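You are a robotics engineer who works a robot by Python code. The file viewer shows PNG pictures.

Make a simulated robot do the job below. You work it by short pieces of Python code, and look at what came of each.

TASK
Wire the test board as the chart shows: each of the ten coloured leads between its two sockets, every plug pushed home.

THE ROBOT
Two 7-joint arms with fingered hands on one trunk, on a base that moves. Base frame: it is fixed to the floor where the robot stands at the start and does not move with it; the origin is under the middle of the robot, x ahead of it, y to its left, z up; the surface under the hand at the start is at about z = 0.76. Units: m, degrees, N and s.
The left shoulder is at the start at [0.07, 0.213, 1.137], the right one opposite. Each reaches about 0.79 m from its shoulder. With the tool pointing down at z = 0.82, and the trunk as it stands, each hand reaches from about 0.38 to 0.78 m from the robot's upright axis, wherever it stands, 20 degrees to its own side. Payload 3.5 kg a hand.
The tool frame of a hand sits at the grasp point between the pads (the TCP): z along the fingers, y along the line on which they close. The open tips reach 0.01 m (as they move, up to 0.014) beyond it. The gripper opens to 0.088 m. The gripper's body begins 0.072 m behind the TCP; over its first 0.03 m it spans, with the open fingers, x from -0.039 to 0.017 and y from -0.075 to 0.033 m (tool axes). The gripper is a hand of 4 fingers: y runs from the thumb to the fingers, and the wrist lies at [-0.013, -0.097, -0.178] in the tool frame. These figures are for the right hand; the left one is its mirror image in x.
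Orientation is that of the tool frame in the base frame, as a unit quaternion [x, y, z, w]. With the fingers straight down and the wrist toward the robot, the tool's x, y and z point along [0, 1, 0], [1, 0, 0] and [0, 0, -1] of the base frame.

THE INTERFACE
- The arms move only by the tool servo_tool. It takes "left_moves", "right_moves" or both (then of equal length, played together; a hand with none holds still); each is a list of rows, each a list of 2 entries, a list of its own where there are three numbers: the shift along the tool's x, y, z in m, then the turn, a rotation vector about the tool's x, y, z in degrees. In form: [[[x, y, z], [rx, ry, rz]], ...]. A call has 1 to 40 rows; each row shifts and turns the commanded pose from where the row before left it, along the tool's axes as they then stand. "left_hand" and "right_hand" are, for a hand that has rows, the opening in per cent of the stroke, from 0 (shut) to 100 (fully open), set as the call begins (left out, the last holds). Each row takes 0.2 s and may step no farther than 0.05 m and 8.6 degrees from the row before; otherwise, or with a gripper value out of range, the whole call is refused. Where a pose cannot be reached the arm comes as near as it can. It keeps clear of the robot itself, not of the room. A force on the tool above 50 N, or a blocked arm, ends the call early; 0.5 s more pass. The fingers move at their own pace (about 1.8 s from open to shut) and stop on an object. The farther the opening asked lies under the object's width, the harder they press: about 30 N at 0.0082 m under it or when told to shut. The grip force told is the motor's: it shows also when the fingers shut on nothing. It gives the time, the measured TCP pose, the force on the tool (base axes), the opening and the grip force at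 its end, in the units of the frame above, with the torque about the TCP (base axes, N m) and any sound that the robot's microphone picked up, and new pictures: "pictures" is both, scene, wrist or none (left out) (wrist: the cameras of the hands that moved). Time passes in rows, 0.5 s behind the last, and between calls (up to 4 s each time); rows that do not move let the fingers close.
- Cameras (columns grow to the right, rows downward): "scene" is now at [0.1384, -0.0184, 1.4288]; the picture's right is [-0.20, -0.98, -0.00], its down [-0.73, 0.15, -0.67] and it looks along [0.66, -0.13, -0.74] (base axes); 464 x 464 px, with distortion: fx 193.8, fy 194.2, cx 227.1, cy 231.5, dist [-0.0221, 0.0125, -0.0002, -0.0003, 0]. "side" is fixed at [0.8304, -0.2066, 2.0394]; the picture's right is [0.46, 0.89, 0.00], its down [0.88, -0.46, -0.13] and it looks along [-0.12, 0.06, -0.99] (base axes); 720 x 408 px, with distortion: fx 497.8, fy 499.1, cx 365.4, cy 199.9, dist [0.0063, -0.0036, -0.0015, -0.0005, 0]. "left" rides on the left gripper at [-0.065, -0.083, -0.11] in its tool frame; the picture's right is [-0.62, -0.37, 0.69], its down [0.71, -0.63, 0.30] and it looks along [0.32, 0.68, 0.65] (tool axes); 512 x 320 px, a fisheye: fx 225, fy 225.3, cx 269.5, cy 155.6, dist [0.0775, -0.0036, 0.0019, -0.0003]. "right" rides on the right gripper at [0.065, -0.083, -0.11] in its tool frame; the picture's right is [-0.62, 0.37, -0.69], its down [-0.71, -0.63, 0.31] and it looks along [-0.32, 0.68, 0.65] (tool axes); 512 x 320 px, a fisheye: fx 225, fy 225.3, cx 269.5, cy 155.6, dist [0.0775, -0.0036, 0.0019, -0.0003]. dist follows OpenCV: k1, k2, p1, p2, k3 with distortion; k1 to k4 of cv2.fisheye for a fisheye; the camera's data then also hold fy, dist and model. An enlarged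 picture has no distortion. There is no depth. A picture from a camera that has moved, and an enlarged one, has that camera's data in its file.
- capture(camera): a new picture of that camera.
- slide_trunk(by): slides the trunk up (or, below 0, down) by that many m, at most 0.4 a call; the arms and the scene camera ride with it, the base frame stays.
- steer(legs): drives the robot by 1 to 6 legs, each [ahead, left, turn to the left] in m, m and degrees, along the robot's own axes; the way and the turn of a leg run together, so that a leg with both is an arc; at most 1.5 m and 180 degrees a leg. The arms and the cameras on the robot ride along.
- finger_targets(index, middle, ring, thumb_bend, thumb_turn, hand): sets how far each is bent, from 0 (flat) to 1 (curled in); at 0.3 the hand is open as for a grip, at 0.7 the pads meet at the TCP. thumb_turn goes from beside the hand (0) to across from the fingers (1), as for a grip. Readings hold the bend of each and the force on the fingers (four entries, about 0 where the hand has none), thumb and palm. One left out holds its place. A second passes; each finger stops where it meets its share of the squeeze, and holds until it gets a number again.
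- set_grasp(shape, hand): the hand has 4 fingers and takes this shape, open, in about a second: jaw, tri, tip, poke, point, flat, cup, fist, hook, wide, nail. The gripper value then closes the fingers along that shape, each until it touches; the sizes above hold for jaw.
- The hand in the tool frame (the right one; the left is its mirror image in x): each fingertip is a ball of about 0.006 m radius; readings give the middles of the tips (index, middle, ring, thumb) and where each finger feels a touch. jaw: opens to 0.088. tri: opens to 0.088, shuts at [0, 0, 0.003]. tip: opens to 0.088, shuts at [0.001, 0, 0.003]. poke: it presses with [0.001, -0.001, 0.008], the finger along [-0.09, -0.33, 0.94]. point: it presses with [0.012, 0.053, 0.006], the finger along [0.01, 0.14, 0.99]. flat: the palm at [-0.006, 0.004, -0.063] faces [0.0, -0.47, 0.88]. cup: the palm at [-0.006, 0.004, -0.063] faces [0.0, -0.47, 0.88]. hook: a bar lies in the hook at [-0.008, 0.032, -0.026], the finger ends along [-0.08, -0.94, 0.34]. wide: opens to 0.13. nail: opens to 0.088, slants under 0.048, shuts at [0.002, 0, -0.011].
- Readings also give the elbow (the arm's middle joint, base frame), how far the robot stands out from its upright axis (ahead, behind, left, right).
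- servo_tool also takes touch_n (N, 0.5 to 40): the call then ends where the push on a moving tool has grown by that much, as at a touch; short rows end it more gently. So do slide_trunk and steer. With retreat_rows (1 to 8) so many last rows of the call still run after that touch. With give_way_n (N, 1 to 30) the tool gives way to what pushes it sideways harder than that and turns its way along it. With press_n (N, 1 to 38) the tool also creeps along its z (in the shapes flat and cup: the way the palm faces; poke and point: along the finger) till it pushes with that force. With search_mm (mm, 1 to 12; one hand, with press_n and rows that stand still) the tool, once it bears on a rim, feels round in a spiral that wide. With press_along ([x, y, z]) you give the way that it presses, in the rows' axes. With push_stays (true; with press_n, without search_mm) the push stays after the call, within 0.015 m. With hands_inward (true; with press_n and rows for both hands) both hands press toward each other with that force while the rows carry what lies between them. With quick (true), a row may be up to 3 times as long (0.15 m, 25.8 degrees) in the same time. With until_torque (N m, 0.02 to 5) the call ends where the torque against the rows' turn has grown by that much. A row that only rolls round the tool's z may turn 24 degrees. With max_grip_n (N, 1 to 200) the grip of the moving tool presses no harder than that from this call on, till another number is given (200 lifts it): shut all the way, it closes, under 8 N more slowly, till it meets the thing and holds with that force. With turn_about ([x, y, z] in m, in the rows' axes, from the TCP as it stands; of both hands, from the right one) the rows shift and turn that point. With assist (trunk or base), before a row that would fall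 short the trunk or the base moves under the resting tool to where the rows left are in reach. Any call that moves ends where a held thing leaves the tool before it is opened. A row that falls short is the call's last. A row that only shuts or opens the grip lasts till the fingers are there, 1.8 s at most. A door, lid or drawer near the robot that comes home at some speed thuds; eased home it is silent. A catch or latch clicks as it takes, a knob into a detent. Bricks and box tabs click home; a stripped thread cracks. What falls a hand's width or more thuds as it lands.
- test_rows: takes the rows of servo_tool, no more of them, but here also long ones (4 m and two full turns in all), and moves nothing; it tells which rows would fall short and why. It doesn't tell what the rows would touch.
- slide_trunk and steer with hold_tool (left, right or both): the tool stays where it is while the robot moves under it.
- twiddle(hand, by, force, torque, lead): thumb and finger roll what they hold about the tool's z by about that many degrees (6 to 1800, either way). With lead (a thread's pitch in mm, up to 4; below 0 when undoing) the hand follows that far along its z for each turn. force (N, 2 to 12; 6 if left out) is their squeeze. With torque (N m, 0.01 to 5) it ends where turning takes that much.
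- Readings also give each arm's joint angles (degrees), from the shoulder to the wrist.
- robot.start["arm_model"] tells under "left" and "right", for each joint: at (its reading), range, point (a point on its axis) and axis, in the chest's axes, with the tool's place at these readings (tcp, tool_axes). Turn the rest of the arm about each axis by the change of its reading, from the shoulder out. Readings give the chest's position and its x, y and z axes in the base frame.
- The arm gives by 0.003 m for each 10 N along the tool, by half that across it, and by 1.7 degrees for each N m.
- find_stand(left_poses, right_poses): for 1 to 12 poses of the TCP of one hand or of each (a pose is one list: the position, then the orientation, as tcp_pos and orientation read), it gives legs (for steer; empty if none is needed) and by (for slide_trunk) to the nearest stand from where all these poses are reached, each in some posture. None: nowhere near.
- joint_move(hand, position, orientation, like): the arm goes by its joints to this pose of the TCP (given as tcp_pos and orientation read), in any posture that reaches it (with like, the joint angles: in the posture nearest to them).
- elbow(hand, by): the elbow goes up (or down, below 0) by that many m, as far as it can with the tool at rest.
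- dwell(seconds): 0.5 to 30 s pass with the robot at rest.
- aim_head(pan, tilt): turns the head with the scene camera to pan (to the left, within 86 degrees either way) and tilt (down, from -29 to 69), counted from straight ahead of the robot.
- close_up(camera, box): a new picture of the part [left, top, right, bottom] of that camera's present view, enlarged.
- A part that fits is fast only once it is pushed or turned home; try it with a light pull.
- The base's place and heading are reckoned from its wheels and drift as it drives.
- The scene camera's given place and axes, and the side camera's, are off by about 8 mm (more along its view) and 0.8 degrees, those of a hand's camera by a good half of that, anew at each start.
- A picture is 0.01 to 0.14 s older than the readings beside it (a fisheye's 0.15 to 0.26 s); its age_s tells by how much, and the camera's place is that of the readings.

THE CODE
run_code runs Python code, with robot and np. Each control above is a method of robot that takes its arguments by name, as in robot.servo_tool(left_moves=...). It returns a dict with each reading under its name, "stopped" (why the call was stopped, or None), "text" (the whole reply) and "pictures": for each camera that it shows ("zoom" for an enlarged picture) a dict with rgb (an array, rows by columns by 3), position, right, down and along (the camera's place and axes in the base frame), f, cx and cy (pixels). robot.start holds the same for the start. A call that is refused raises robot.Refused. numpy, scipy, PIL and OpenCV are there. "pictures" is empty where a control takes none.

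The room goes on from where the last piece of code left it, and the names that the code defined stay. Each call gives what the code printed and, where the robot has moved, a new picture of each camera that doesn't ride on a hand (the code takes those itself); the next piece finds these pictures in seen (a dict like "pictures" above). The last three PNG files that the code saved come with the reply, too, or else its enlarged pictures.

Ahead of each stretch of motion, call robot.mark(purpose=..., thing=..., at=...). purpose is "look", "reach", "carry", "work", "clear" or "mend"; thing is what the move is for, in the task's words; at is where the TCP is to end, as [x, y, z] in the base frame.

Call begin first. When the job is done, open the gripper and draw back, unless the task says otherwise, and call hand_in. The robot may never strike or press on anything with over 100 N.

Request:
begin()

```text
The code runs in /workdir/runs/start0.
time_s: 0.0
left_tcp_pos: [0.5558, 0.0789, 1.003]
left_orientation: [0.707, 0.707, -0.001, 0.0]
left_contact_force: [-0.7, -1.1, -0.2]
left_torque: [0.0, 0.02, 0.01]
left_grip_width: 0.0874
left_finger_force: 0.1
left_shape: jaw
left_bend: [0.3, 0.3, 0.3, 0.3, 0.97]
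left_finger forces: [0.0, 0.0, 0.0, 0.1, 0.1, 0.0]
left_fingertips: [[-0.0052, 0.0498, 0.0023], [0.0085, 0.0503, 0.0022], [0.0233, 0.0501, 0.0005], [0.0008, -0.0499, 0.001]]
left_joint angles: [141.3, 5.9, 36.8, 102.3, 37.1, -4.4, 1.5]
left_elbow: [0.2739, 0.2259, 1.3519]
right_tcp_pos: [0.4788, -0.2951, 1.0401]
right_orientation: [0.707, 0.707, -0.001, -0.002]
right_contact_force: [0.3, 0.5, 0.8]
right_torque: [0.02, 0.0, -0.01]
right_grip_width: 0.0876
right_finger_force: 0.1
right_shape: jaw
right_bend: [0.3, 0.3, 0.3, 0.3, 0.97]
right_finger forces: [0.0, 0.0, 0.0, 0.1, 0.1, 0.0]
right_fingertips: [[0.0052, 0.049, 0.0021], [-0.0097, 0.0496, 0.0021], [-0.0236, 0.0494, 0.0002], [0.0001, -0.0499, 0.0009]]
right_joint angles: [168.6, 14.2, -10.8, 122.8, 1.1, -7.1, -17.8]
right_elbow: [0.1564, -0.2918, 1.4109]
trunk travel left (down, up): [-0.7, 0.14]
robot x, y, heading: [0.0014, 0.0003, 0.0]
stands out: [0.62, 0.265, 0.289, 0.352]
chest position: [0.0036, -0.0016, 1.1366]
chest axes: [[1.0, 0.0, -0.0029], [0.0, 1.0, 0.0007], [0.0029, -0.0007, 1.0]]
head pan, tilt: [-11.6, 47.8]
at 0 s; pictures: scene, side
```

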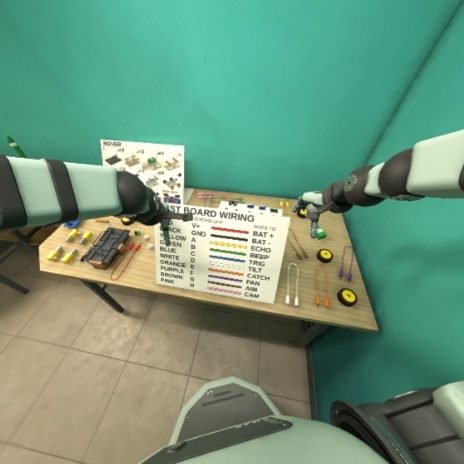

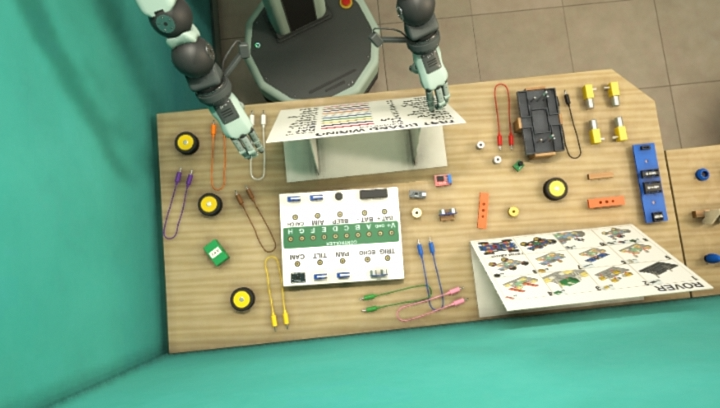

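```python
from PIL import Image
import cv2
def save(p,name):
    Image.fromarray(p['rgb']).save(name)
r=robot.close_up(camera='scene',box=[150,195,300,310]); z1=r['pictures']['zoom']; save(z1,'a.png')
r=robot.close_up(camera='side',box=[270,175,410,295]); z2=r['pictures']['zoom']; save(z2,'b.png')
print({k:v for k,v in z2.items() if k!='rgb'}, z2['rgb'].shape)
print(r['text'])
print(robot.start.keys())
print(robot.start['arm_model'])
```

```text
{'position': array([ 0.8304, -0.2066,  2.0394]), 'right': array([0.4601, 0.8878, 0.    ]), 'down': array([ 0.8801, -0.4561, -0.1316]), 'along': array([-0.1168,  0.0606, -0.9913]), 'f': 1711.1, 'cx': 447.1, 'cy': 85.2, 'age_s': 0.066} (411, 720, 3)
3.44 times; it has an f, cx and cy of its own
dict_keys(['stopped', 'text', 'time_s', 'left_tcp_pos', 'left_orientation', 'left_contact_force', 'left_torque', 'left_grip_width', 'left_finger_force', 'left_shape', 'left_bend', 'left_finger forces', 'left_fingertips', 'left_joint angles', 'left_elbow', 'right_tcp_pos', 'right_orientation', 'right_contact_force', 'right_torque', 'right_grip_width', 'right_finger_force', 'right_shape', 'right_bend', 'right_finger forces', 'right_fingertips', 'right_joint angles', 'right_elbow', 'trunk travel left (down, up)', 'robot x, y, heading', 'stands out', 'chest position', 'chest axes', 'head pan, tilt', 'pictures', 'arm_model'])
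{'left': {'at': [141.35, 5.93, 36.84, 102.33, 37.11, -4.39, 1.51], 'range': [[-66.0, 170.0], [-23.0, 147.0], [-147.0, 147.0], [2.0, 144.0], [-84.0, 84.0], [-115.0, 115.0], [-172.0, 172.0]], 'point': [[0.0667, 0.1462, 0.0003], [0.0667, 0.2137, 0.0002], [0.1215, 0.2229, 0.0691], [0.2686, 0.2271, 0.2169], [0.4049, 0.0923, 0.1021], [0.453, 0.0921, 0.048], [0.4863, 0.0921, 0.0043]], 'axis': [[0.0, -1.0, 0.0007], [-0.7827, 0.0004, 0.6224], [-0.619, -0.1039, -0.7785], [0.4178, 0.7958, -0.4384], [0.7468, -0.0259, 0.6646], [-0.021, -0.9997, -0.0154], [-0.6056, 0.0005, 0.7957]], 'slides': [False, False, False, False, False, False, False], 'tcp': [0.5507, 0.0794, -0.1293], 'tool_axes': [[0.0, 1.0, -0.0006], [1.0, 0.0, 0.0048], [0.0048, -0.0006, -1.0]]}, 'right': {'at': [168.6, 14.17, -10.77, 122.83, 1.15, -7.15, -17.82], 'range': [[-66.0, 170.0], [-23.0, 147.0], [-147.0, 147.0], [2.0, 144.0], [-84.0, 84.0], [-115.0, 115.0], [-172.0, 172.0]], 'point': [[0.0667, -0.1446, 0.0005], [0.0667, -0.2121, 0.0005], [0.0834, -0.2337, 0.0847], [0.1501, -0.2894, 0.2744], [0.3247, -0.3026, 0.1355], [0.375, -0.3054, 0.0836], [0.4083, -0.3055, 0.0399]], 'axis': [[0.0, -1.0, 0.0007], [0.9808, -0.0001, -0.1948], [0.1888, -0.2442, 0.9512], [0.2301, 0.9526, 0.1989], [-0.6762, 0.3034, -0.6713], [-0.2441, -0.952, -0.1845], [0.6056, -0.001, -0.7958]], 'slides': [False, False, False, False, False, False, False], 'tcp': [0.4727, -0.293, -0.0937], 'tool_axes': [[0.0006, 1.0, -0.0008], [1.0, -0.0006, 0.0047], [0.0047, -0.0008, -1.0]]}}
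at 0 s; pictures: a.png, b.png
```

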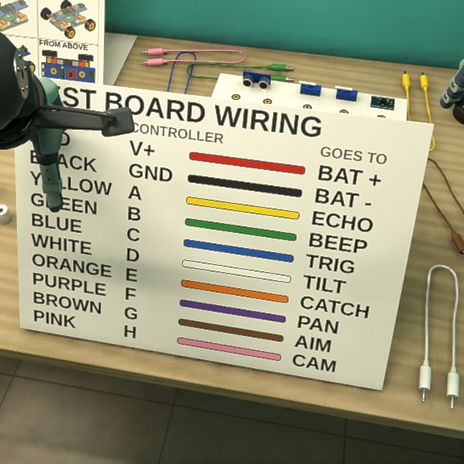

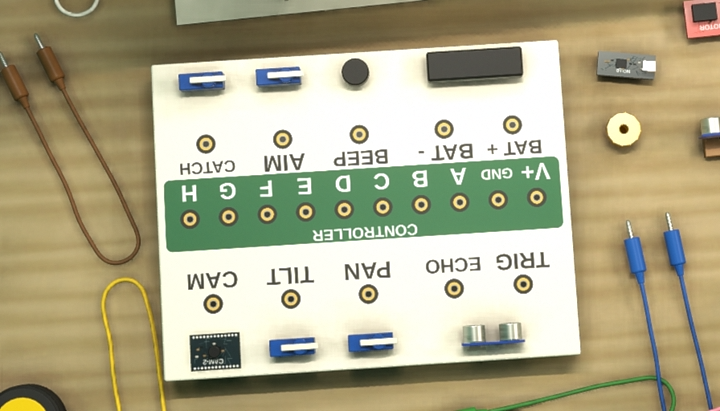

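```python
def zoom(cam,box,name=None):
    r=robot.close_up(camera=cam,box=box); z=r['pictures']['zoom']
    if name: save(z,name)
    return z
zA=zoom('side',[150,100,300,250],'a.png')
zB=zoom('side',[340,225,490,335],'b.png')
zC=zoom('side',[460,70,600,180],'c.png')
```

```text
at 0 s; pictures: a.png, b.png, c.png
```

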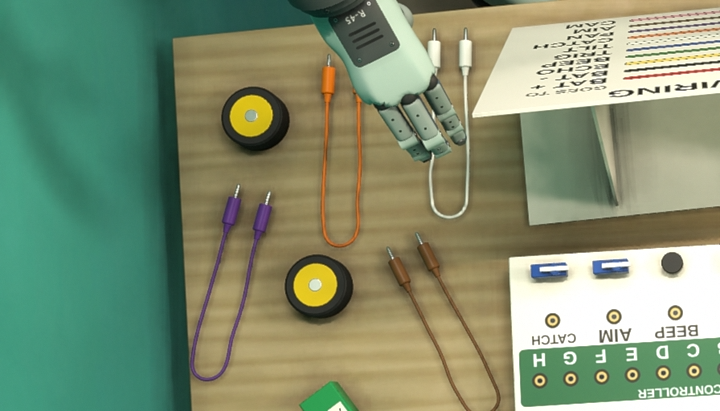

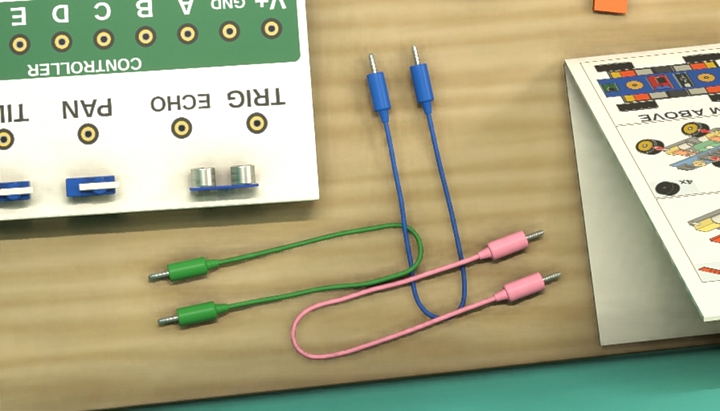

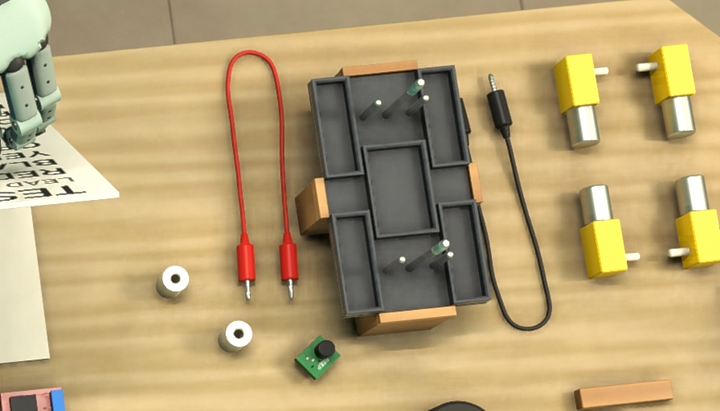

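```python
zD=zoom('side',[220,240,340,340],'a.png')
zE=zoom('scene',[275,235,365,325],'b.png')
zF=zoom('scene',[190,180,300,240],'c.png')
```

```text
at 0 s; pictures: a.png, b.png, c.png
```

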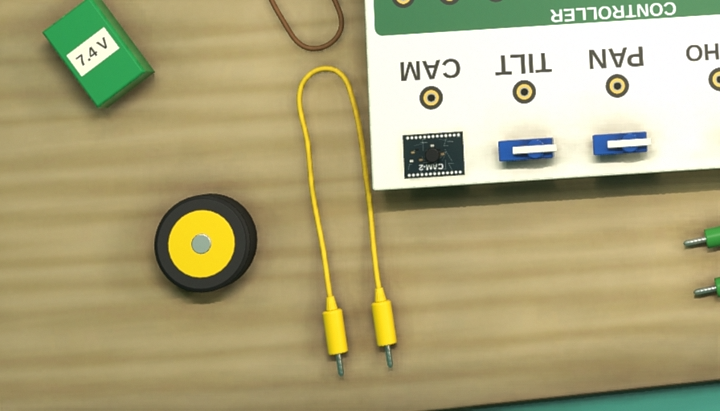

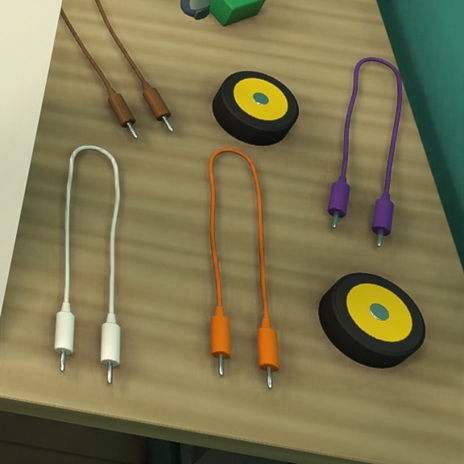

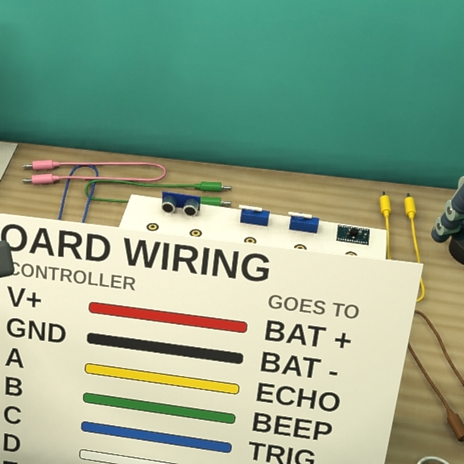

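```python
from scipy.spatial.transform import Rotation as Rot
np.set_printoptions(precision=4,suppress=True,linewidth=150)
S0=robot.start['pictures']
for k,v in S0.items(): print(k,{a:b for a,b in v.items() if a!='rgb'})
def ray(p,u,v):
    fx=p['f']; fy=p.get('fy',fx)
    if 'dist' in p and p['dist'] is not None:
        K=np.array([[fx,0,p['cx']],[0,fy,p['cy']],[0,0,1.]])
        pt=np.array([[[u,v]]],float)
        if 'fish' in str(p.get('model','')):
            q=cv2.fisheye.undistortPoints(pt,K,np.array(p['dist'],float)[:4])[0,0]
        else:
            q=cv2.undistortPoints(pt,K,np.array(p['dist'],float))[0,0]
    else:
        q=np.array([(u-p['cx'])/fx,(v-p['cy'])/fy])
    d=np.array(p['right'])*q[0]+np.array(p['down'])*q[1]+np.array(p['along'])
    return np.array(p['position'],float),d/np.linalg.norm(d)
def onz(p,u,v,z):
    o,d=ray(p,u,v); return o+d*(z-o[2])/d[2]
def tri(*obs):
    A=np.zeros((3,3));b=np.zeros(3);rs=[]
    for p,u,v in obs:
        o,d=ray(p,u,v);M=np.eye(3)-np.outer(d,d);A+=M;b+=M@o;rs.append((o,M))
    x=np.linalg.solve(A,b)
    return x,[round(float(np.linalg.norm(M@(x-o))),4) for o,M in rs]
def proj(p,X):
    X=np.atleast_2d(np.array(X,float))-np.array(p['position'])
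    c=np.stack([X@np.array(p['right']),X@np.array(p['down']),X@np.array(p['along'])],1)
    fx=p['f']; fy=p.get('fy',fx)
    K=np.array([[fx,0,p['cx']],[0,fy,p['cy']],[0,0,1.]])
    if 'dist' in p and p['dist'] is not None:
        if 'fish' in str(p.get('model','')):
            return cv2.fisheye.projectPoints(c[:,None,:],np.zeros(3),np.zeros(3),K,np.array(p['dist'],float)[:4])[0][:,0]
        return cv2.projectPoints(c,np.zeros(3),np.zeros(3),K,np.array(p['dist'],float))[0][:,0]
    return np.stack([fx*c[:,0]/c[:,2]+p['cx'],fy*c[:,1]/c[:,2]+p['cy']],1)
sd=S0['side']; sc=S0['scene']
print('purple pin', tri((zA,238,186),(zE,334,227)), tri((zA,269,193),(zE,380,246)))
print('brown pin', tri((zA,389,248),(zE,170,131)), tri((zA,418,234),(zE,135,137)))
print('orange', tri((zA,329,55),(zE,270,388)))
print('white', tri((zA,466,28),(zE,62,371)))
print('yellow', tri((zD,342,375),(zF,409,192)), tri((zD,390,367),(zF,385,191)))
print('green', tri((zB,159,322),(zF,231,188)), tri((zB,149,277),(zF,232,205)))
print('TRIG', tri((z2,523,284),(zF,152,227)), 'ECHO',tri((z2,454,288),(zF,196,233)), 'PAN',tri((z2,368,294),(zF,250,240)))
print('chart top right', tri((sd,266,142),(z1,433,123)), 'bottom right', tri((zA,519,27),(z1,384,389)))
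print('chart top left', onz(sd,467,122,0.97))
for n,(u,v) in dict(c1=(157,113),c2=(170,352),c3=(612,69),c4=(690,296)).items(): print(n,onz(sd,u,v,0.76))
for n,(u,v) in dict(b1=(153,65),b2=(558,41),b3=(580,354),b4=(165,380)).items(): print(n,onz(z2,u,v,0.785))
```

```text
scene {'position': array([ 0.1384, -0.0184,  1.4288]), 'right': array([-0.2016, -0.9795, -0.0001]), 'down': array([-0.7279,  0.1499, -0.6691]), 'along': array([ 0.6554, -0.1348, -0.7432]), 'f': 193.8, 'cx': 227.1, 'cy': 231.5, 'fy': 194.2, 'dist': array([-0.0221,  0.0125, -0.0002, -0.0003,  0.    ]), 'model': 'radial', 'age_s': 0.042}
right {'position': array([ 0.3962, -0.2298,  1.1498]), 'right': array([ 0.3681, -0.6206,  0.6923]), 'down': array([-0.6311, -0.7136, -0.3041]), 'along': array([ 0.6827, -0.325 , -0.6544]), 'f': 225.0, 'cx': 269.5, 'cy': 155.6, 'fy': 225.3, 'dist': array([ 0.0775, -0.0036,  0.0019, -0.0003]), 'model': 'fisheye', 'age_s': 0.185}
left {'position': array([0.4752, 0.0115, 1.1131]), 'right': array([-0.3686, -0.6192, -0.6934]), 'down': array([-0.6301,  0.7148, -0.3032]), 'along': array([ 0.6834,  0.3251, -0.6537]), 'f': 225.0, 'cx': 269.5, 'cy': 155.6, 'fy': 225.3, 'dist': array([ 0.0775, -0.0036,  0.0019, -0.0003]), 'model': 'fisheye', 'age_s': 0.18}
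side {'position': array([ 0.8304, -0.2066,  2.0394]), 'right': array([0.4601, 0.8878, 0.    ]), 'down': array([ 0.8801, -0.4561, -0.1316]), 'along': array([-0.1168,  0.0606, -0.9913]), 'f': 497.8, 'cx': 365.4, 'cy': 199.9, 'fy': 499.1, 'dist': array([ 0.0063, -0.0036, -0.0015, -0.0005,  0.    ]), 'model': 'radial', 'age_s': 0.066}
purple pin (array([ 0.3926, -0.5088,  0.7755]), [0.0064, 0.0064]) (array([ 0.3888, -0.5118,  0.7645]), [0.0222, 0.0222])
brown pin (array([ 0.5016, -0.421 ,  0.7696]), [0.0071, 0.0071]) (array([ 0.5021, -0.3913,  0.7693]), [0.0072, 0.0072])
orange (array([ 0.3047, -0.3917,  0.7666]), [0.007, 0.007])
white (array([ 0.3423, -0.263 ,  0.7658]), [0.0059, 0.0059])
yellow (array([ 0.8662, -0.4839,  0.7781]), [0.0082, 0.0082]) (array([ 0.8755, -0.4563,  0.7769]), [0.0079, 0.0079])
green (array([ 0.9228, -0.2715,  0.7746]), [0.0053, 0.0053]) (array([ 0.8936, -0.2645,  0.7719]), [0.0058, 0.0058])
TRIG (array([ 0.8366, -0.153 ,  0.8043]), [0.0041, 0.0041]) ECHO (array([ 0.816 , -0.1991,  0.8049]), [0.0052, 0.0052]) PAN (array([ 0.7912, -0.2559,  0.8057]), [0.0053, 0.0053])
chart top right (array([ 0.5071, -0.2779,  1.0328]), [0.0063, 0.0063]) bottom right (array([ 0.3645, -0.2208,  0.769 ]), [0.0097, 0.0097])
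chart top left [0.654 0.138 0.97 ]
c1 [ 0.2206 -0.5119  0.76  ]
c2 [ 0.7946 -0.7357  0.76  ]
c3 [0.671  0.6208 0.76  ]
c4 [1.2746 0.4869 0.76  ]
b1 [ 0.569  -0.3164  0.785 ]
b2 [ 0.6911 -0.0416  0.785 ]
b3 [ 0.9013 -0.1348  0.785 ]
b4 [ 0.7796 -0.4099  0.785 ]
at 0 s; pictures: none, as the robot has not moved
```

```python
def up(p,name,k=2):
    im=Image.fromarray(p['rgb']); im.resize((im.width*k,im.height*k),Image.LANCZOS).save(name)
L0=robot.capture(camera='left')['pictures']['left']; R0=robot.capture(camera='right')['pictures']['right']
up(L0,'a.png'); up(R0,'b.png'); up(sd,'c.png')
```

```text
at 0 s; pictures: a.png, b.png, c.png
```

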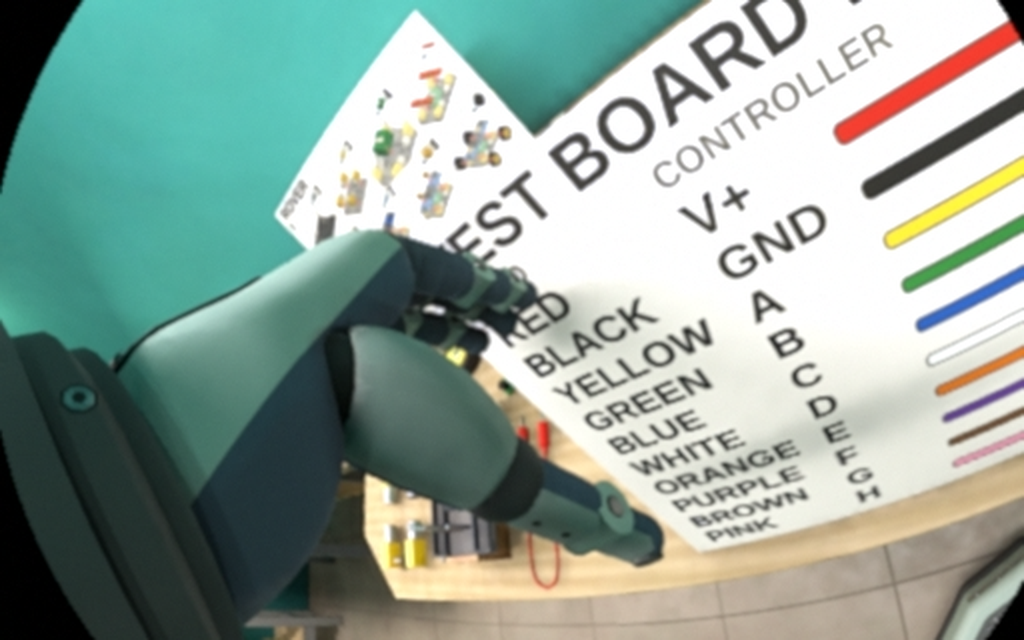

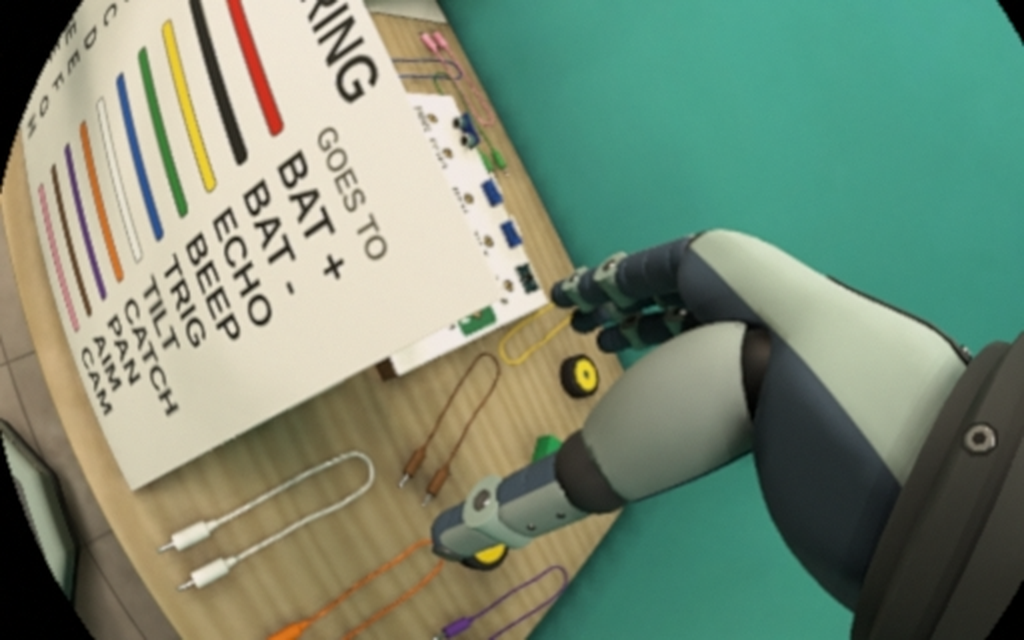

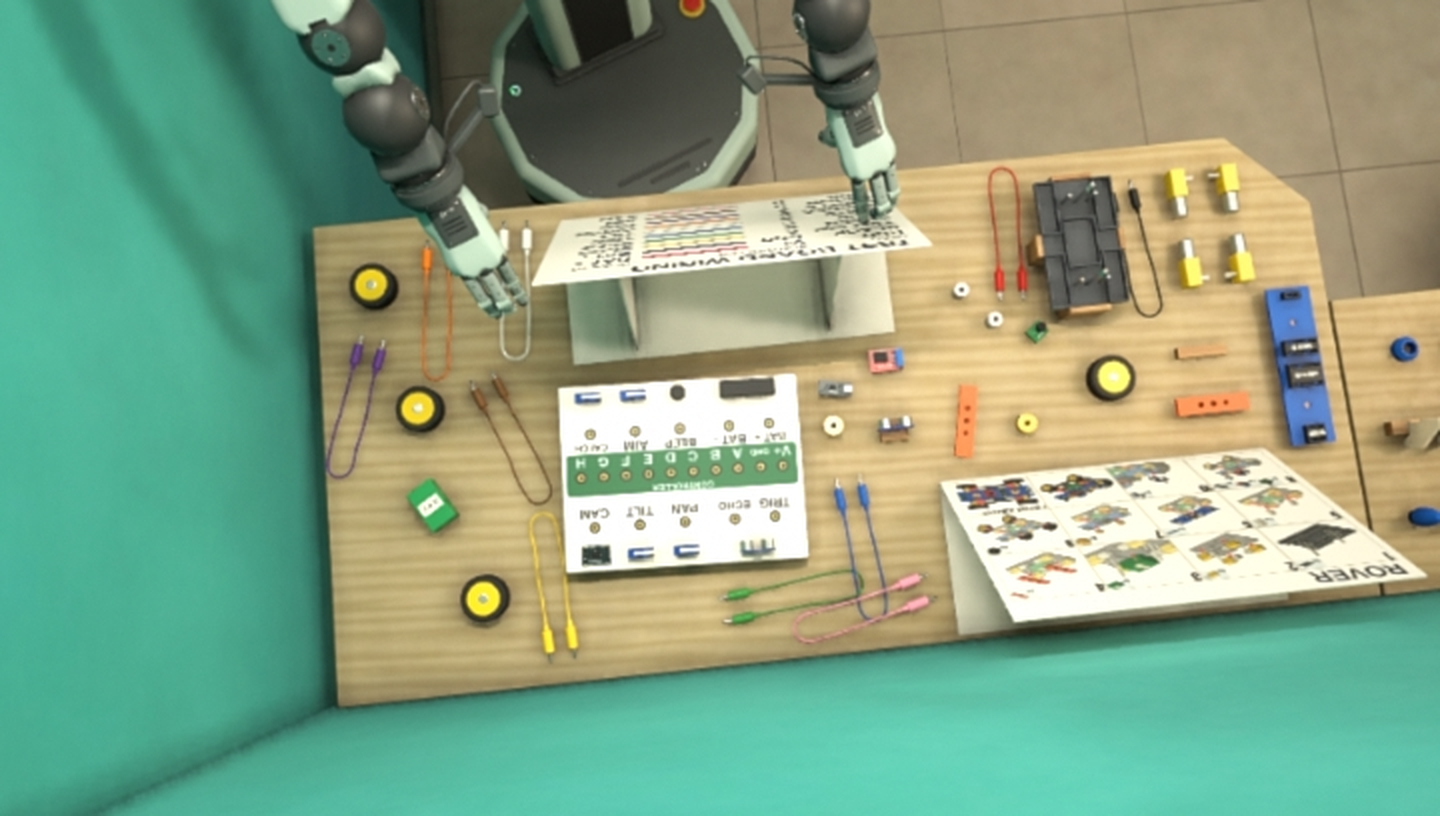

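```python
import time, os
print(os.cpu_count())
zG=zoom('right',[70,245,150,305],'a.png')
zH=zoom('scene',[55,215,135,285],'b.png')
zI=zoom('left',[170,200,300,300],'c.png')
print({k:v for k,v in zG.items() if k!='rgb'},zG['rgb'].shape)
r=robot.test_rows(right_moves=[[[0,0,0.05],[0,0,0]],[[0,0.4,0.0],[0,0,0]]]); print(r)
```

```text
2
{'position': array([ 0.3962, -0.2298,  1.1498]), 'right': array([ 0.3681, -0.6206,  0.6923]), 'down': array([-0.6311, -0.7136, -0.3041]), 'along': array([ 0.6827, -0.325 , -0.6544]), 'f': 710.3, 'cx': 937.8, 'cy': -254.1, 'age_s': 0.185} (512, 512, 3)
{'stopped': None, 'text': 'right hand would fall short: row 2 (row 2: the arm is stretched; short by 0.126 m and 0.0 degrees; no clear posture reaches the last pose from here; it does with the base 0.2 m ahead and 0.0 to the left; with assist the robot looks for a place from which the rows are in reach)\nright fingertips at the last pose, as now bent (base frame): [[0.927, -0.289, 0.989], [0.928, -0.303, 0.988], [0.928, -0.317, 0.991], [0.828, -0.294, 0.99]]', 'right hand would fall short': 'row 2 (row 2: the arm is stretched; short by 0.126 m and 0.0 degrees; no clear posture reaches the last pose from here; it does with the base 0.2 m ahead and 0.0 to the left; with assist the robot looks for a place from which the rows are in reach)', 'right fingertips at the last pose, as now bent (base frame)': [[0.927, -0.289, 0.989], [0.928, -0.303, 0.988], [0.928, -0.317, 0.991], [0.828, -0.294, 0.99]], 'pictures': {}}
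at 0 s; pictures: scene, side, a.png, b.png, c.png
```

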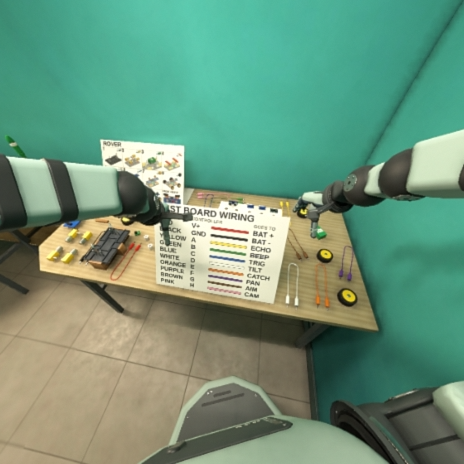

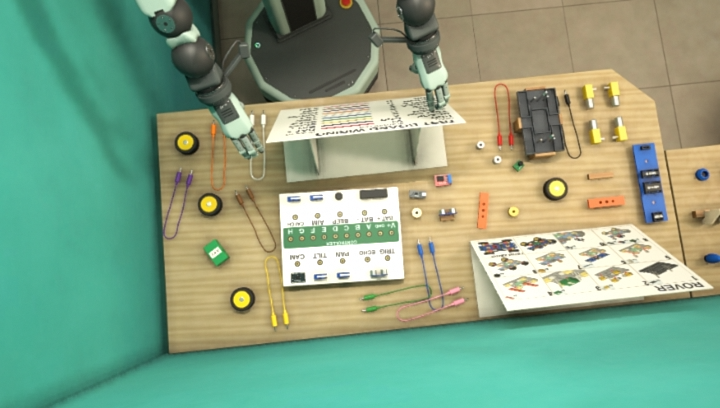

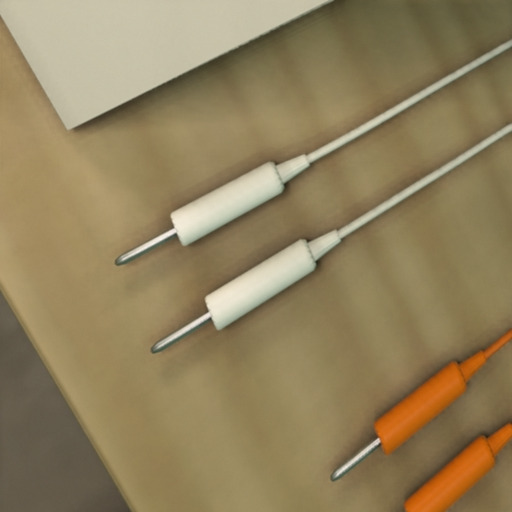

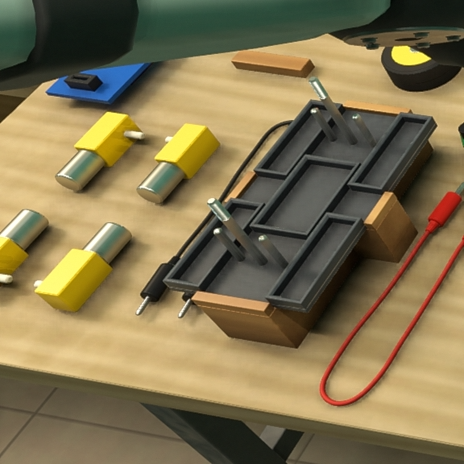

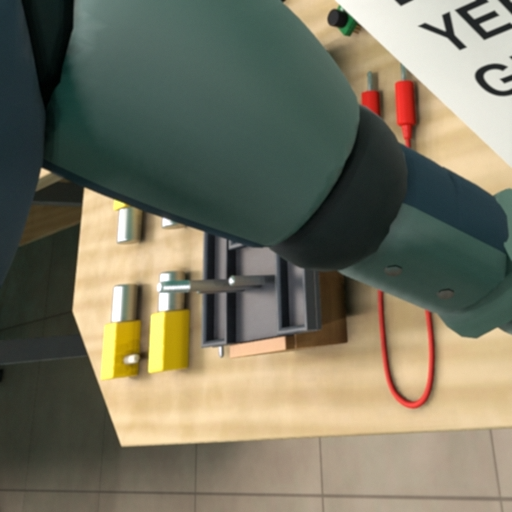

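```python
z=0.766
tip=onz(zG,115,264,z); bf=onz(zG,177,229,z); br=onz(zG,279,178,z); bt=onz(zG,307,159,z)
print(tip,bf,br,bt, np.linalg.norm(tip-bf),np.linalg.norm(bf-br),np.linalg.norm(br-bt))
o,d=ray(zG,226,203); dist=(z-o[2])/d[2]
e1=ray(zG,218,188)[1]; e2=ray(zG,234,220)[1]; print('dia',np.linalg.norm(e1-e2)*dist)
tip2=onz(zG,151,351,z); print(tip2,np.linalg.norm(tip-tip2))
print('white tip: scene',onz(zE,62,371,z),'side',onz(zA,466,28,z),'right',tip)
print('tri scene/right',tri((zE,62,371),(zG,115,264)),'side/right',tri((zA,466,28),(zG,115,264)))
print('chart corner',tri((z1,384,389),(zG,70,128)), onz(zG,70,128,0.76))
zJ=zoom('side',[400,60,460,125],'a.png'); zK=zoom('side',[215,115,285,170],'b.png')
print(proj(zJ,[[0.5558+0.05,0.0789-0.0052,1.003-0.002],[0.5558+0.05,0.0789+0.0085,1.003-0.002],[0.5558+0.05,0.0789+0.0233,1.003]]))
print(proj(zK,[[0.4788+0.05,-0.2951+0.0052,1.0401-0.002],[0.4788+0.05,-0.2951-0.0097,1.0401-0.002],[0.4788+0.05,-0.2951-0.0236,1.0401]]))
zL=zoom('right',[200,100,360,300],'c.png')
```

```text
[ 0.3495 -0.2588  0.766 ] [ 0.3625 -0.2647  0.766 ] [ 0.3852 -0.2773  0.766 ] [ 0.3932 -0.2799  0.766 ] 0.014232160742123018 0.02597215269450098 0.008467399343241274
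dia 0.01247234428262328
[ 0.3362 -0.2859  0.766 ] 0.03021283383551333
white tip: scene [ 0.34   -0.2687  0.766 ] side [ 0.3453 -0.2578  0.766 ] right [ 0.3495 -0.2588  0.766 ]
tri scene/right (array([ 0.345 , -0.2646,  0.7614]), [0.0067, 0.0067]) side/right (array([ 0.3516, -0.2573,  0.7824]), [0.0002, 0.0002])
chart corner (array([ 0.3666, -0.2244,  0.7678]), [0.0079, 0.0079]) [ 0.3712 -0.2182  0.76  ]
[[378.8142 328.4277]
 [414.3559 310.429 ]
 [453.6203 289.1394]]
[[447.8191 284.9312]
 [398.7851 309.4607]
 [351.2679 330.831 ]]
at 0 s; pictures: a.png, b.png, c.png
```

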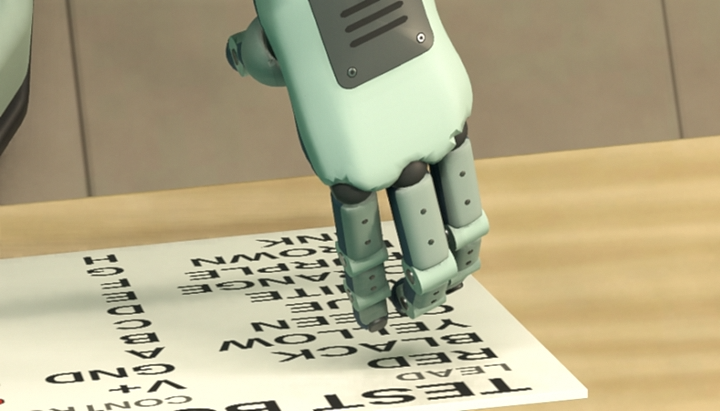

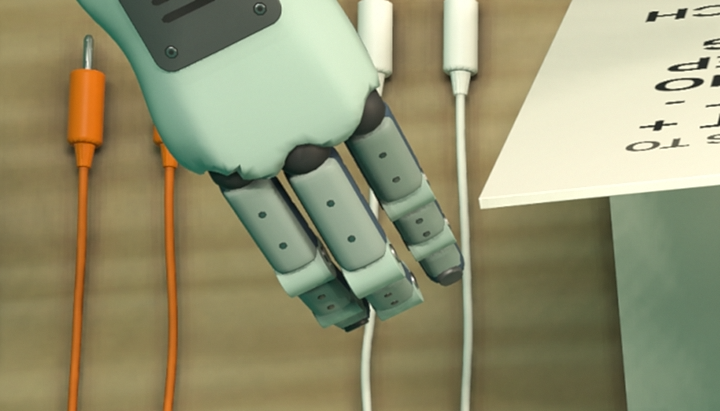

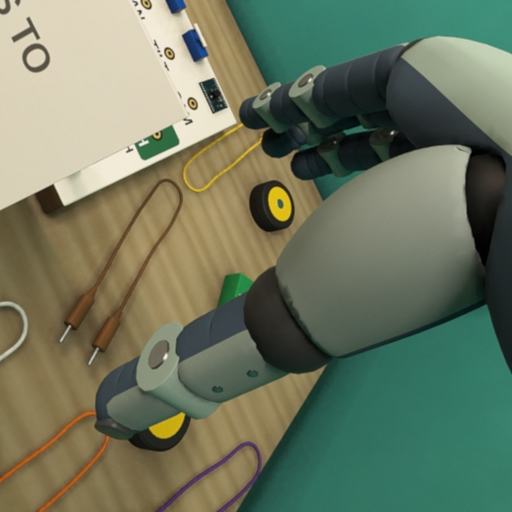

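```python
from PIL import ImageDraw
c1=onz(zA,173,38,0.76); c3=onz(zC,670,1,0.76); c2=onz(sd,169.5,352.5,0.76)
print(c1,c2,c3, np.degrees(np.arctan2(*(c3-c1)[[1,0]])), np.degrees(np.arctan2(*(c2-c1)[[1,0]])))
HEAD=np.radians(-21.6)
U=np.array([np.cos(HEAD),np.sin(HEAD),0]);V=np.array([-np.sin(HEAD),np.cos(HEAD),0]);Z=np.array([0,0,1.])
O=np.array([c1[0],c1[1],0])
RT=np.stack([U,V,Z],1)
def toT(X): return (np.array(X)-O)@RT
def toW(X): return np.array(X)@RT.T+O
def tiles(x0,y0,x1,y1,w=120,h=68):
    out=[]
    for y in np.arange(y0,y1-8,h-6):
        for x in np.arange(x0,x1-8,w-6):
            x=min(x,720-w); y=min(y,408-h)
            out.append(zoom('side',[int(x),int(y),int(x+w),int(y+h)]))
    return out
def ortho(pics,u0,u1,v0,v1,z,res,name,grid=0.05):
    # picture: up = +u, left = +v
    us=np.arange(u1,u0,-res); vs=np.arange(v1,v0,-res)
    uu,vv=np.meshgrid(us,vs,indexing='ij')
    P=toW(np.stack([uu.ravel(),vv.ravel(),np.full(uu.size,z)],1))
    img=np.zeros(uu.shape+(3,),np.uint8); best=np.full(uu.shape,-1.)
    for p in pics:
        q=proj(p,P).reshape(uu.shape+(2,)).astype(np.float32); H,W=p['rgb'].shape[:2]
        m=np.minimum(np.minimum(q[...,0],W-1-q[...,0]),np.minimum(q[...,1],H-1-q[...,1]))
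        w=cv2.remap(p['rgb'],q[...,0],q[...,1],cv2.INTER_CUBIC)
        k=(m>0)&(m>best); img[k]=w[k]; best[k]=m[k]
    im=Image.fromarray(img); d=ImageDraw.Draw(im)
    if grid:
        for u in np.arange(np.ceil(u0/grid)*grid,u1,grid):
            y=(u1-u)/res; d.line([(0,y),(12,y)],fill=(255,0,0)); d.text((14,y-5),'%.2f'%u,fill=(255,0,0))
            for v in np.arange(np.ceil(v0/grid)*grid,v1,grid):
                x=(v1-v)/res; d.line([(x-3,y),(x+3,y)],fill=(255,0,255)); d.line([(x,y-3),(x,y+3)],fill=(255,0,255))
        for v in np.arange(np.ceil(v0/grid)*grid,v1,grid):
            x=(v1-v)/res; d.line([(x,0),(x,12)],fill=(255,0,0)); d.text((x-10,14),'%.2f'%v,fill=(255,0,0))
    if name: im.save(name)
    return img
T0=tiles(140,60,700,365)
print(len(T0))
MAP0=ortho(T0,-0.03,0.66,-0.05,0.65,0.766,0.0006,'a.png')
ortho(T0,-0.03,0.66,0.55,1.3,0.766,0.0006,'b.png')
print(toT([0,0,0]))
```

```text
[ 0.222  -0.5133  0.76  ] [ 0.7951 -0.7373  0.76  ] [0.6747 0.6214 0.76  ] 68.2499350271144 -21.35203947749737
25
[-0.3954  0.3955  0.    ]
at 0 s; pictures: a.png, b.png
```

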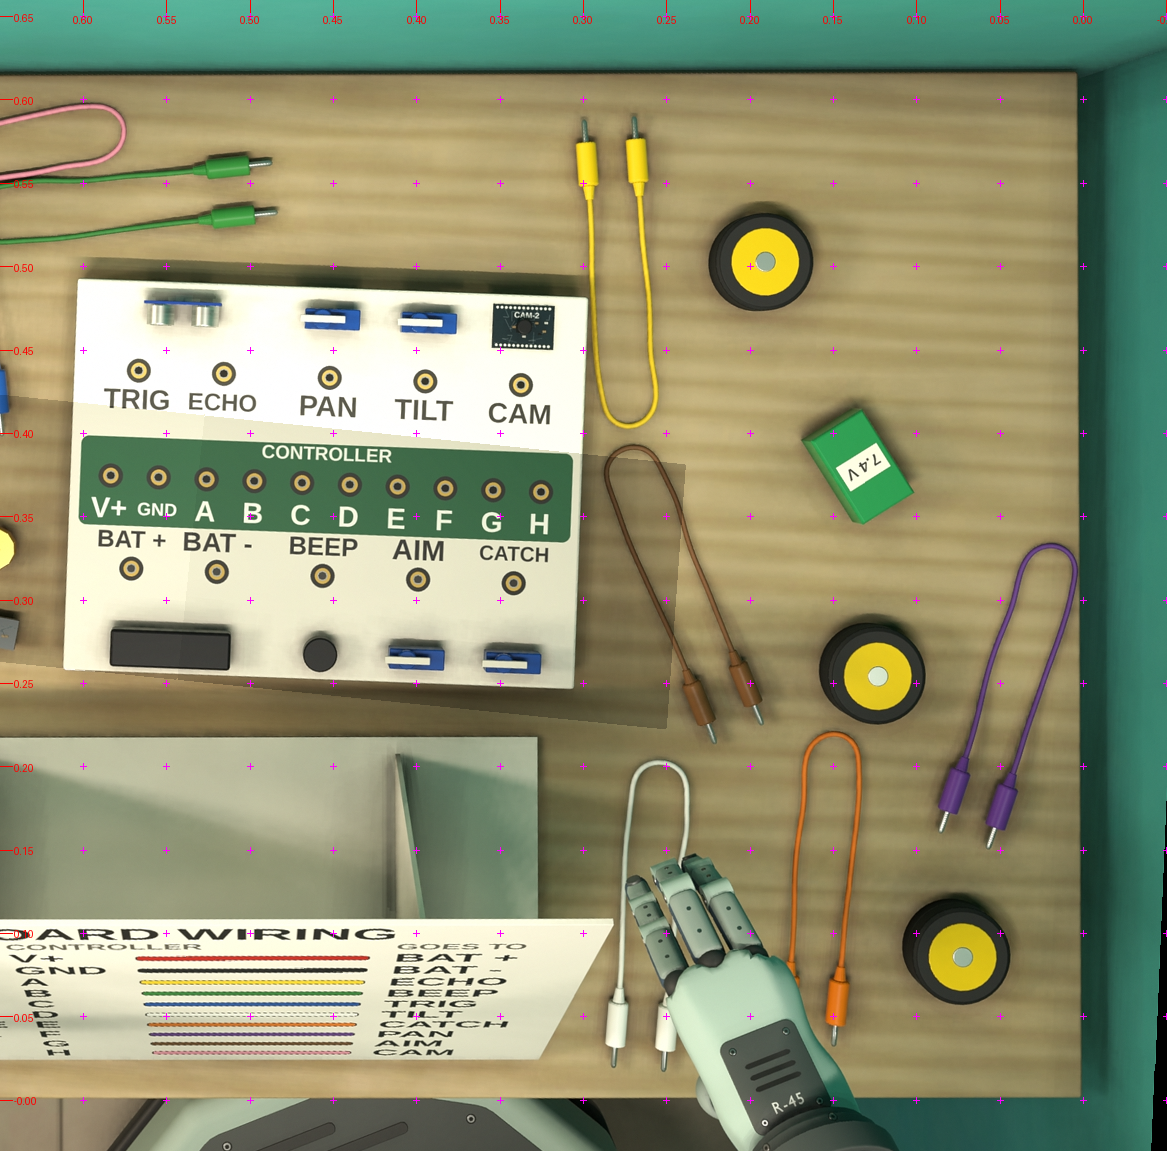

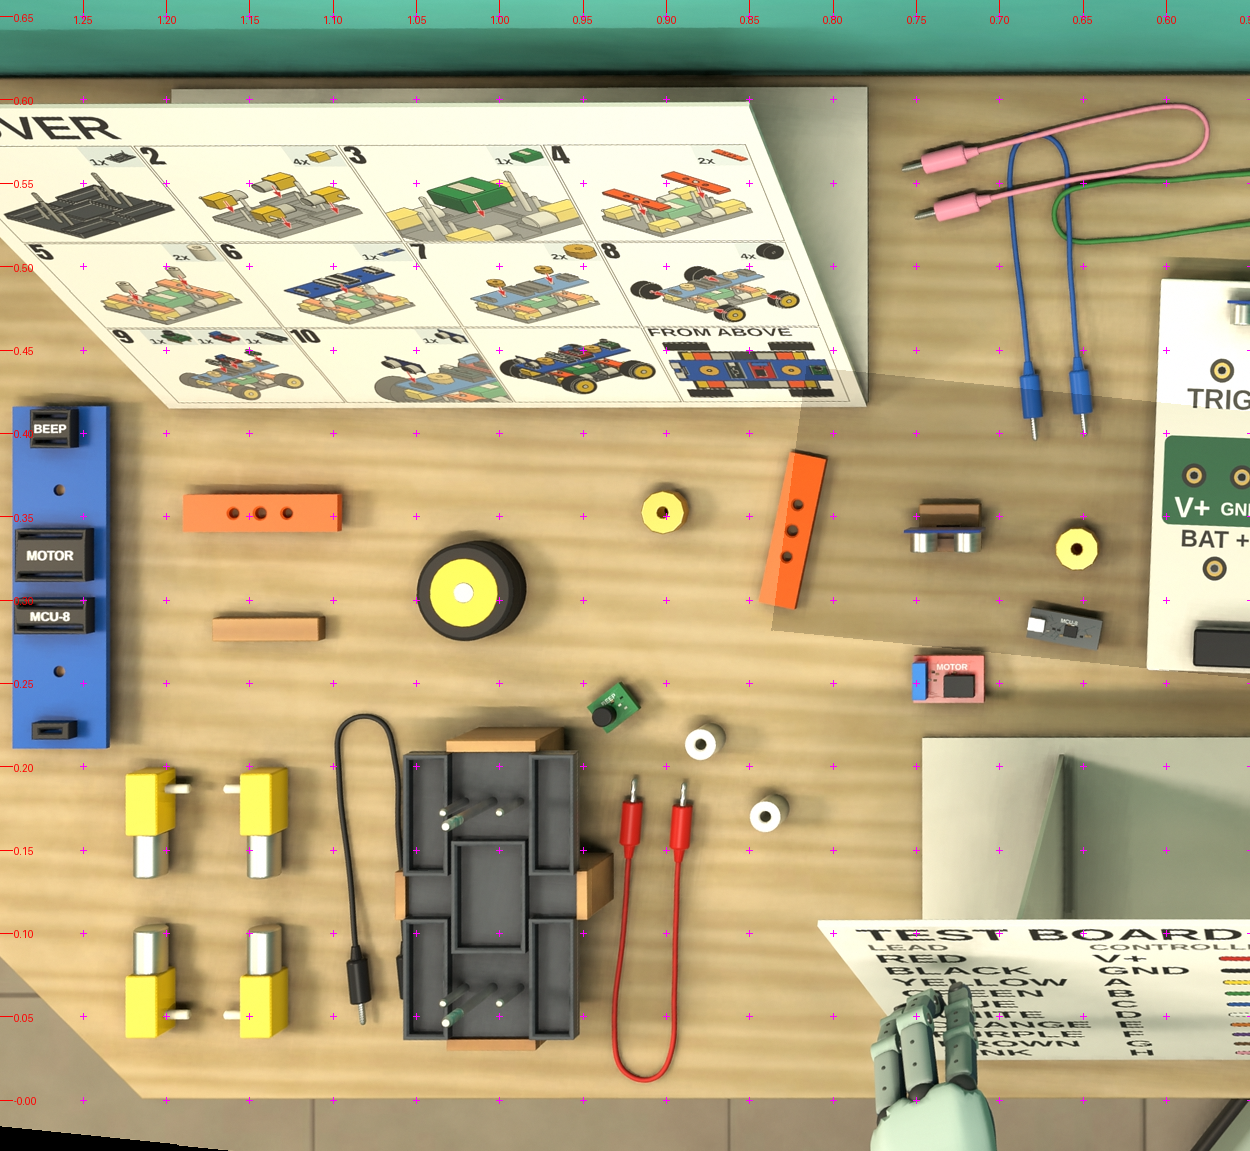

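```python
zM=zoom('side',[120,0,300,165],'a.png'); zN=zoom('side',[350,0,470,120],'b.png'); zO=zoom('scene',[150,300,464,464],'c.png')
print(zM['f'],zN['f'])
for h,P in (('right',zM),('left',zN)):
    m=robot.start['arm_model'][h]; C=np.array(robot.start['chest position']); A=np.array(robot.start['chest axes']).T
    pts=np.array(m['point'])@A.T+C
    print(h,proj(P,pts), proj(P,S0[h]['position']), (pts-P['position'])@P['along'])
```

```text
1246.7 1717.0
right [[ 374.2607 -231.7077]
 [ 296.731  -195.6606]
 [ 237.169  -243.6566]
 [  58.0049 -348.5653]
 [ 262.0871   45.0096]
 [ 317.7365  144.7449]
 [ 357.7238  208.761 ]] [[453.1534 157.1795]] [0.9872 0.9831 0.8964 0.6974 0.8144 0.86   0.8996]
left [[ 141.1914 -528.0682]
 [ 243.4391 -575.4649]
 [ 307.7985 -610.7044]
 [ 488.3937 -643.0995]
 [ 345.217  -113.0629]
 [ 379.1892   22.398 ]
 [ 399.6199  113.1908]] [[259.2982 173.6961]] [1.0048 1.0089 0.9349 0.7718 0.8621 0.9102 0.9498]
at 0 s; pictures: a.png, b.png, c.png
```

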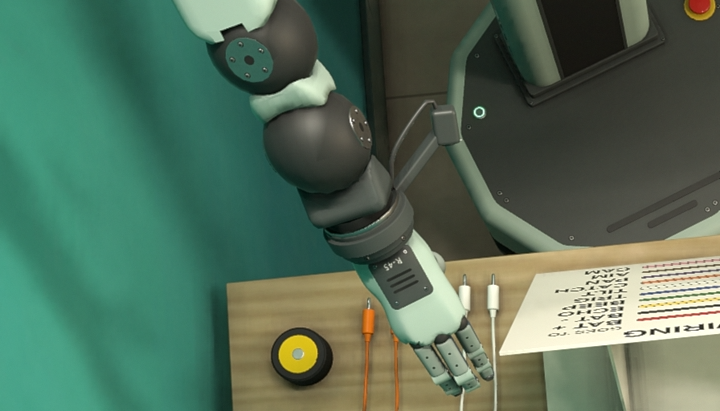

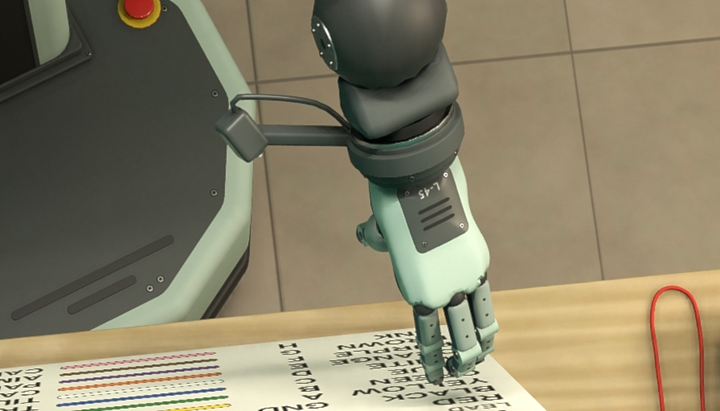

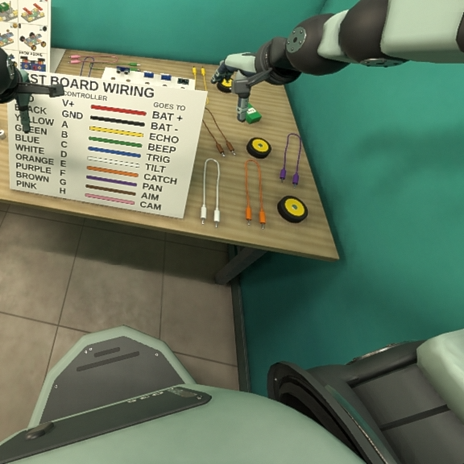

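```python
zP=zoom('side',[230,0,400,110],'a.png'); zQ=zoom('scene',[60,260,340,440],'b.png')
for n,(u,v) in dict(col1=(281,38),col2=(329,17),b1=(246,40),b2=(255,75),b3=(275,98),b4=(345,97),b5=(372,80),b6=(379,50)).items(): print(n,onz(sd,u,v,0.30))
for n,(u,v) in dict(f1=(232,377),f2=(208,382),f3=(258,385),legR=(300,346),legL=(121,311),wall1=(309,350),wall2=(316,420)).items(): print(n,onz(sc,u,v,0.3),toT(onz(sc,u,v,0.0)))
print('wall floor side',toT(onz(sd,212,10,0)),toT(onz(sd,217,90,0)))
print('chart top', toT(tri((zA,473,116),(z1,433,123))[0]), toT(tri((zK,480,203),(R0,495/2,308/2))[0]))
print('board',[toT(tri((z2,a,b),(zL,c,d))[0]) for a,b,c,d in [(213,303,193,103),(291,298,169,54),(153,65,62,206),(165,380,233,122)]])
print('chassis',[toT(tri((zC,a,b),(zH,c,d))[0]) for a,b,c,d in [(420,85,211,201),(445,245,312,80),(309,81,309,311),(455,67,164,280),(344,316,434,118)]])
```

```text
col1 [-0.0485 -0.1003  0.3   ]
col2 [-0.0401  0.0932  0.3   ]
b1 [-0.1005 -0.2178  0.3   ]
b2 [ 0.0348 -0.2466  0.3   ]
b3 [ 0.1458 -0.22    0.3   ]
b4 [0.2588 0.0066 0.3   ]
b5 [0.2471 0.1229 0.3   ]
b6 [0.1578 0.1983 0.3   ]
f1 [ 0.2287 -0.0605  0.3   ] [-0.134   0.4218  0.    ]
f2 [0.2329 0.0526 0.3   ] [-0.1818  0.5569  0.    ]
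f3 [ 0.1754 -0.1713  0.3   ] [-0.1451  0.2666  0.    ]
legR [ 0.2829 -0.4313  0.3   ] [0.1025 0.0108 0.    ]
legL [0.6548 0.4991 0.3   ] [ 0.1067  1.2789 -0.    ]
wall1 [ 0.2568 -0.4682  0.3   ] [ 0.089  -0.0449  0.    ]
wall2 [ 0.0162 -0.3749  0.3   ] [-0.2376 -0.0471  0.    ]
wall floor side [-0.7079 -0.0418  0.    ] [-0.3472 -0.0433  0.    ]
chart top [0.179  0.3238 1.0323] [0.1778 0.3282 1.026 ]
board [array([0.4293, 0.3428, 0.8045]), array([0.4315, 0.398 , 0.8025]), array([0.253 , 0.3133, 0.8026]), array([0.48  , 0.3048, 0.7985])]
chassis [array([0.082 , 0.9893, 0.8751]), array([0.1897, 0.9882, 0.8763]), array([0.0517, 0.9395, 0.8075]), array([0.0533, 1.0388, 0.8158]), array([0.2181, 0.9375, 0.816 ])]
at 0 s; pictures: a.png, b.png
```

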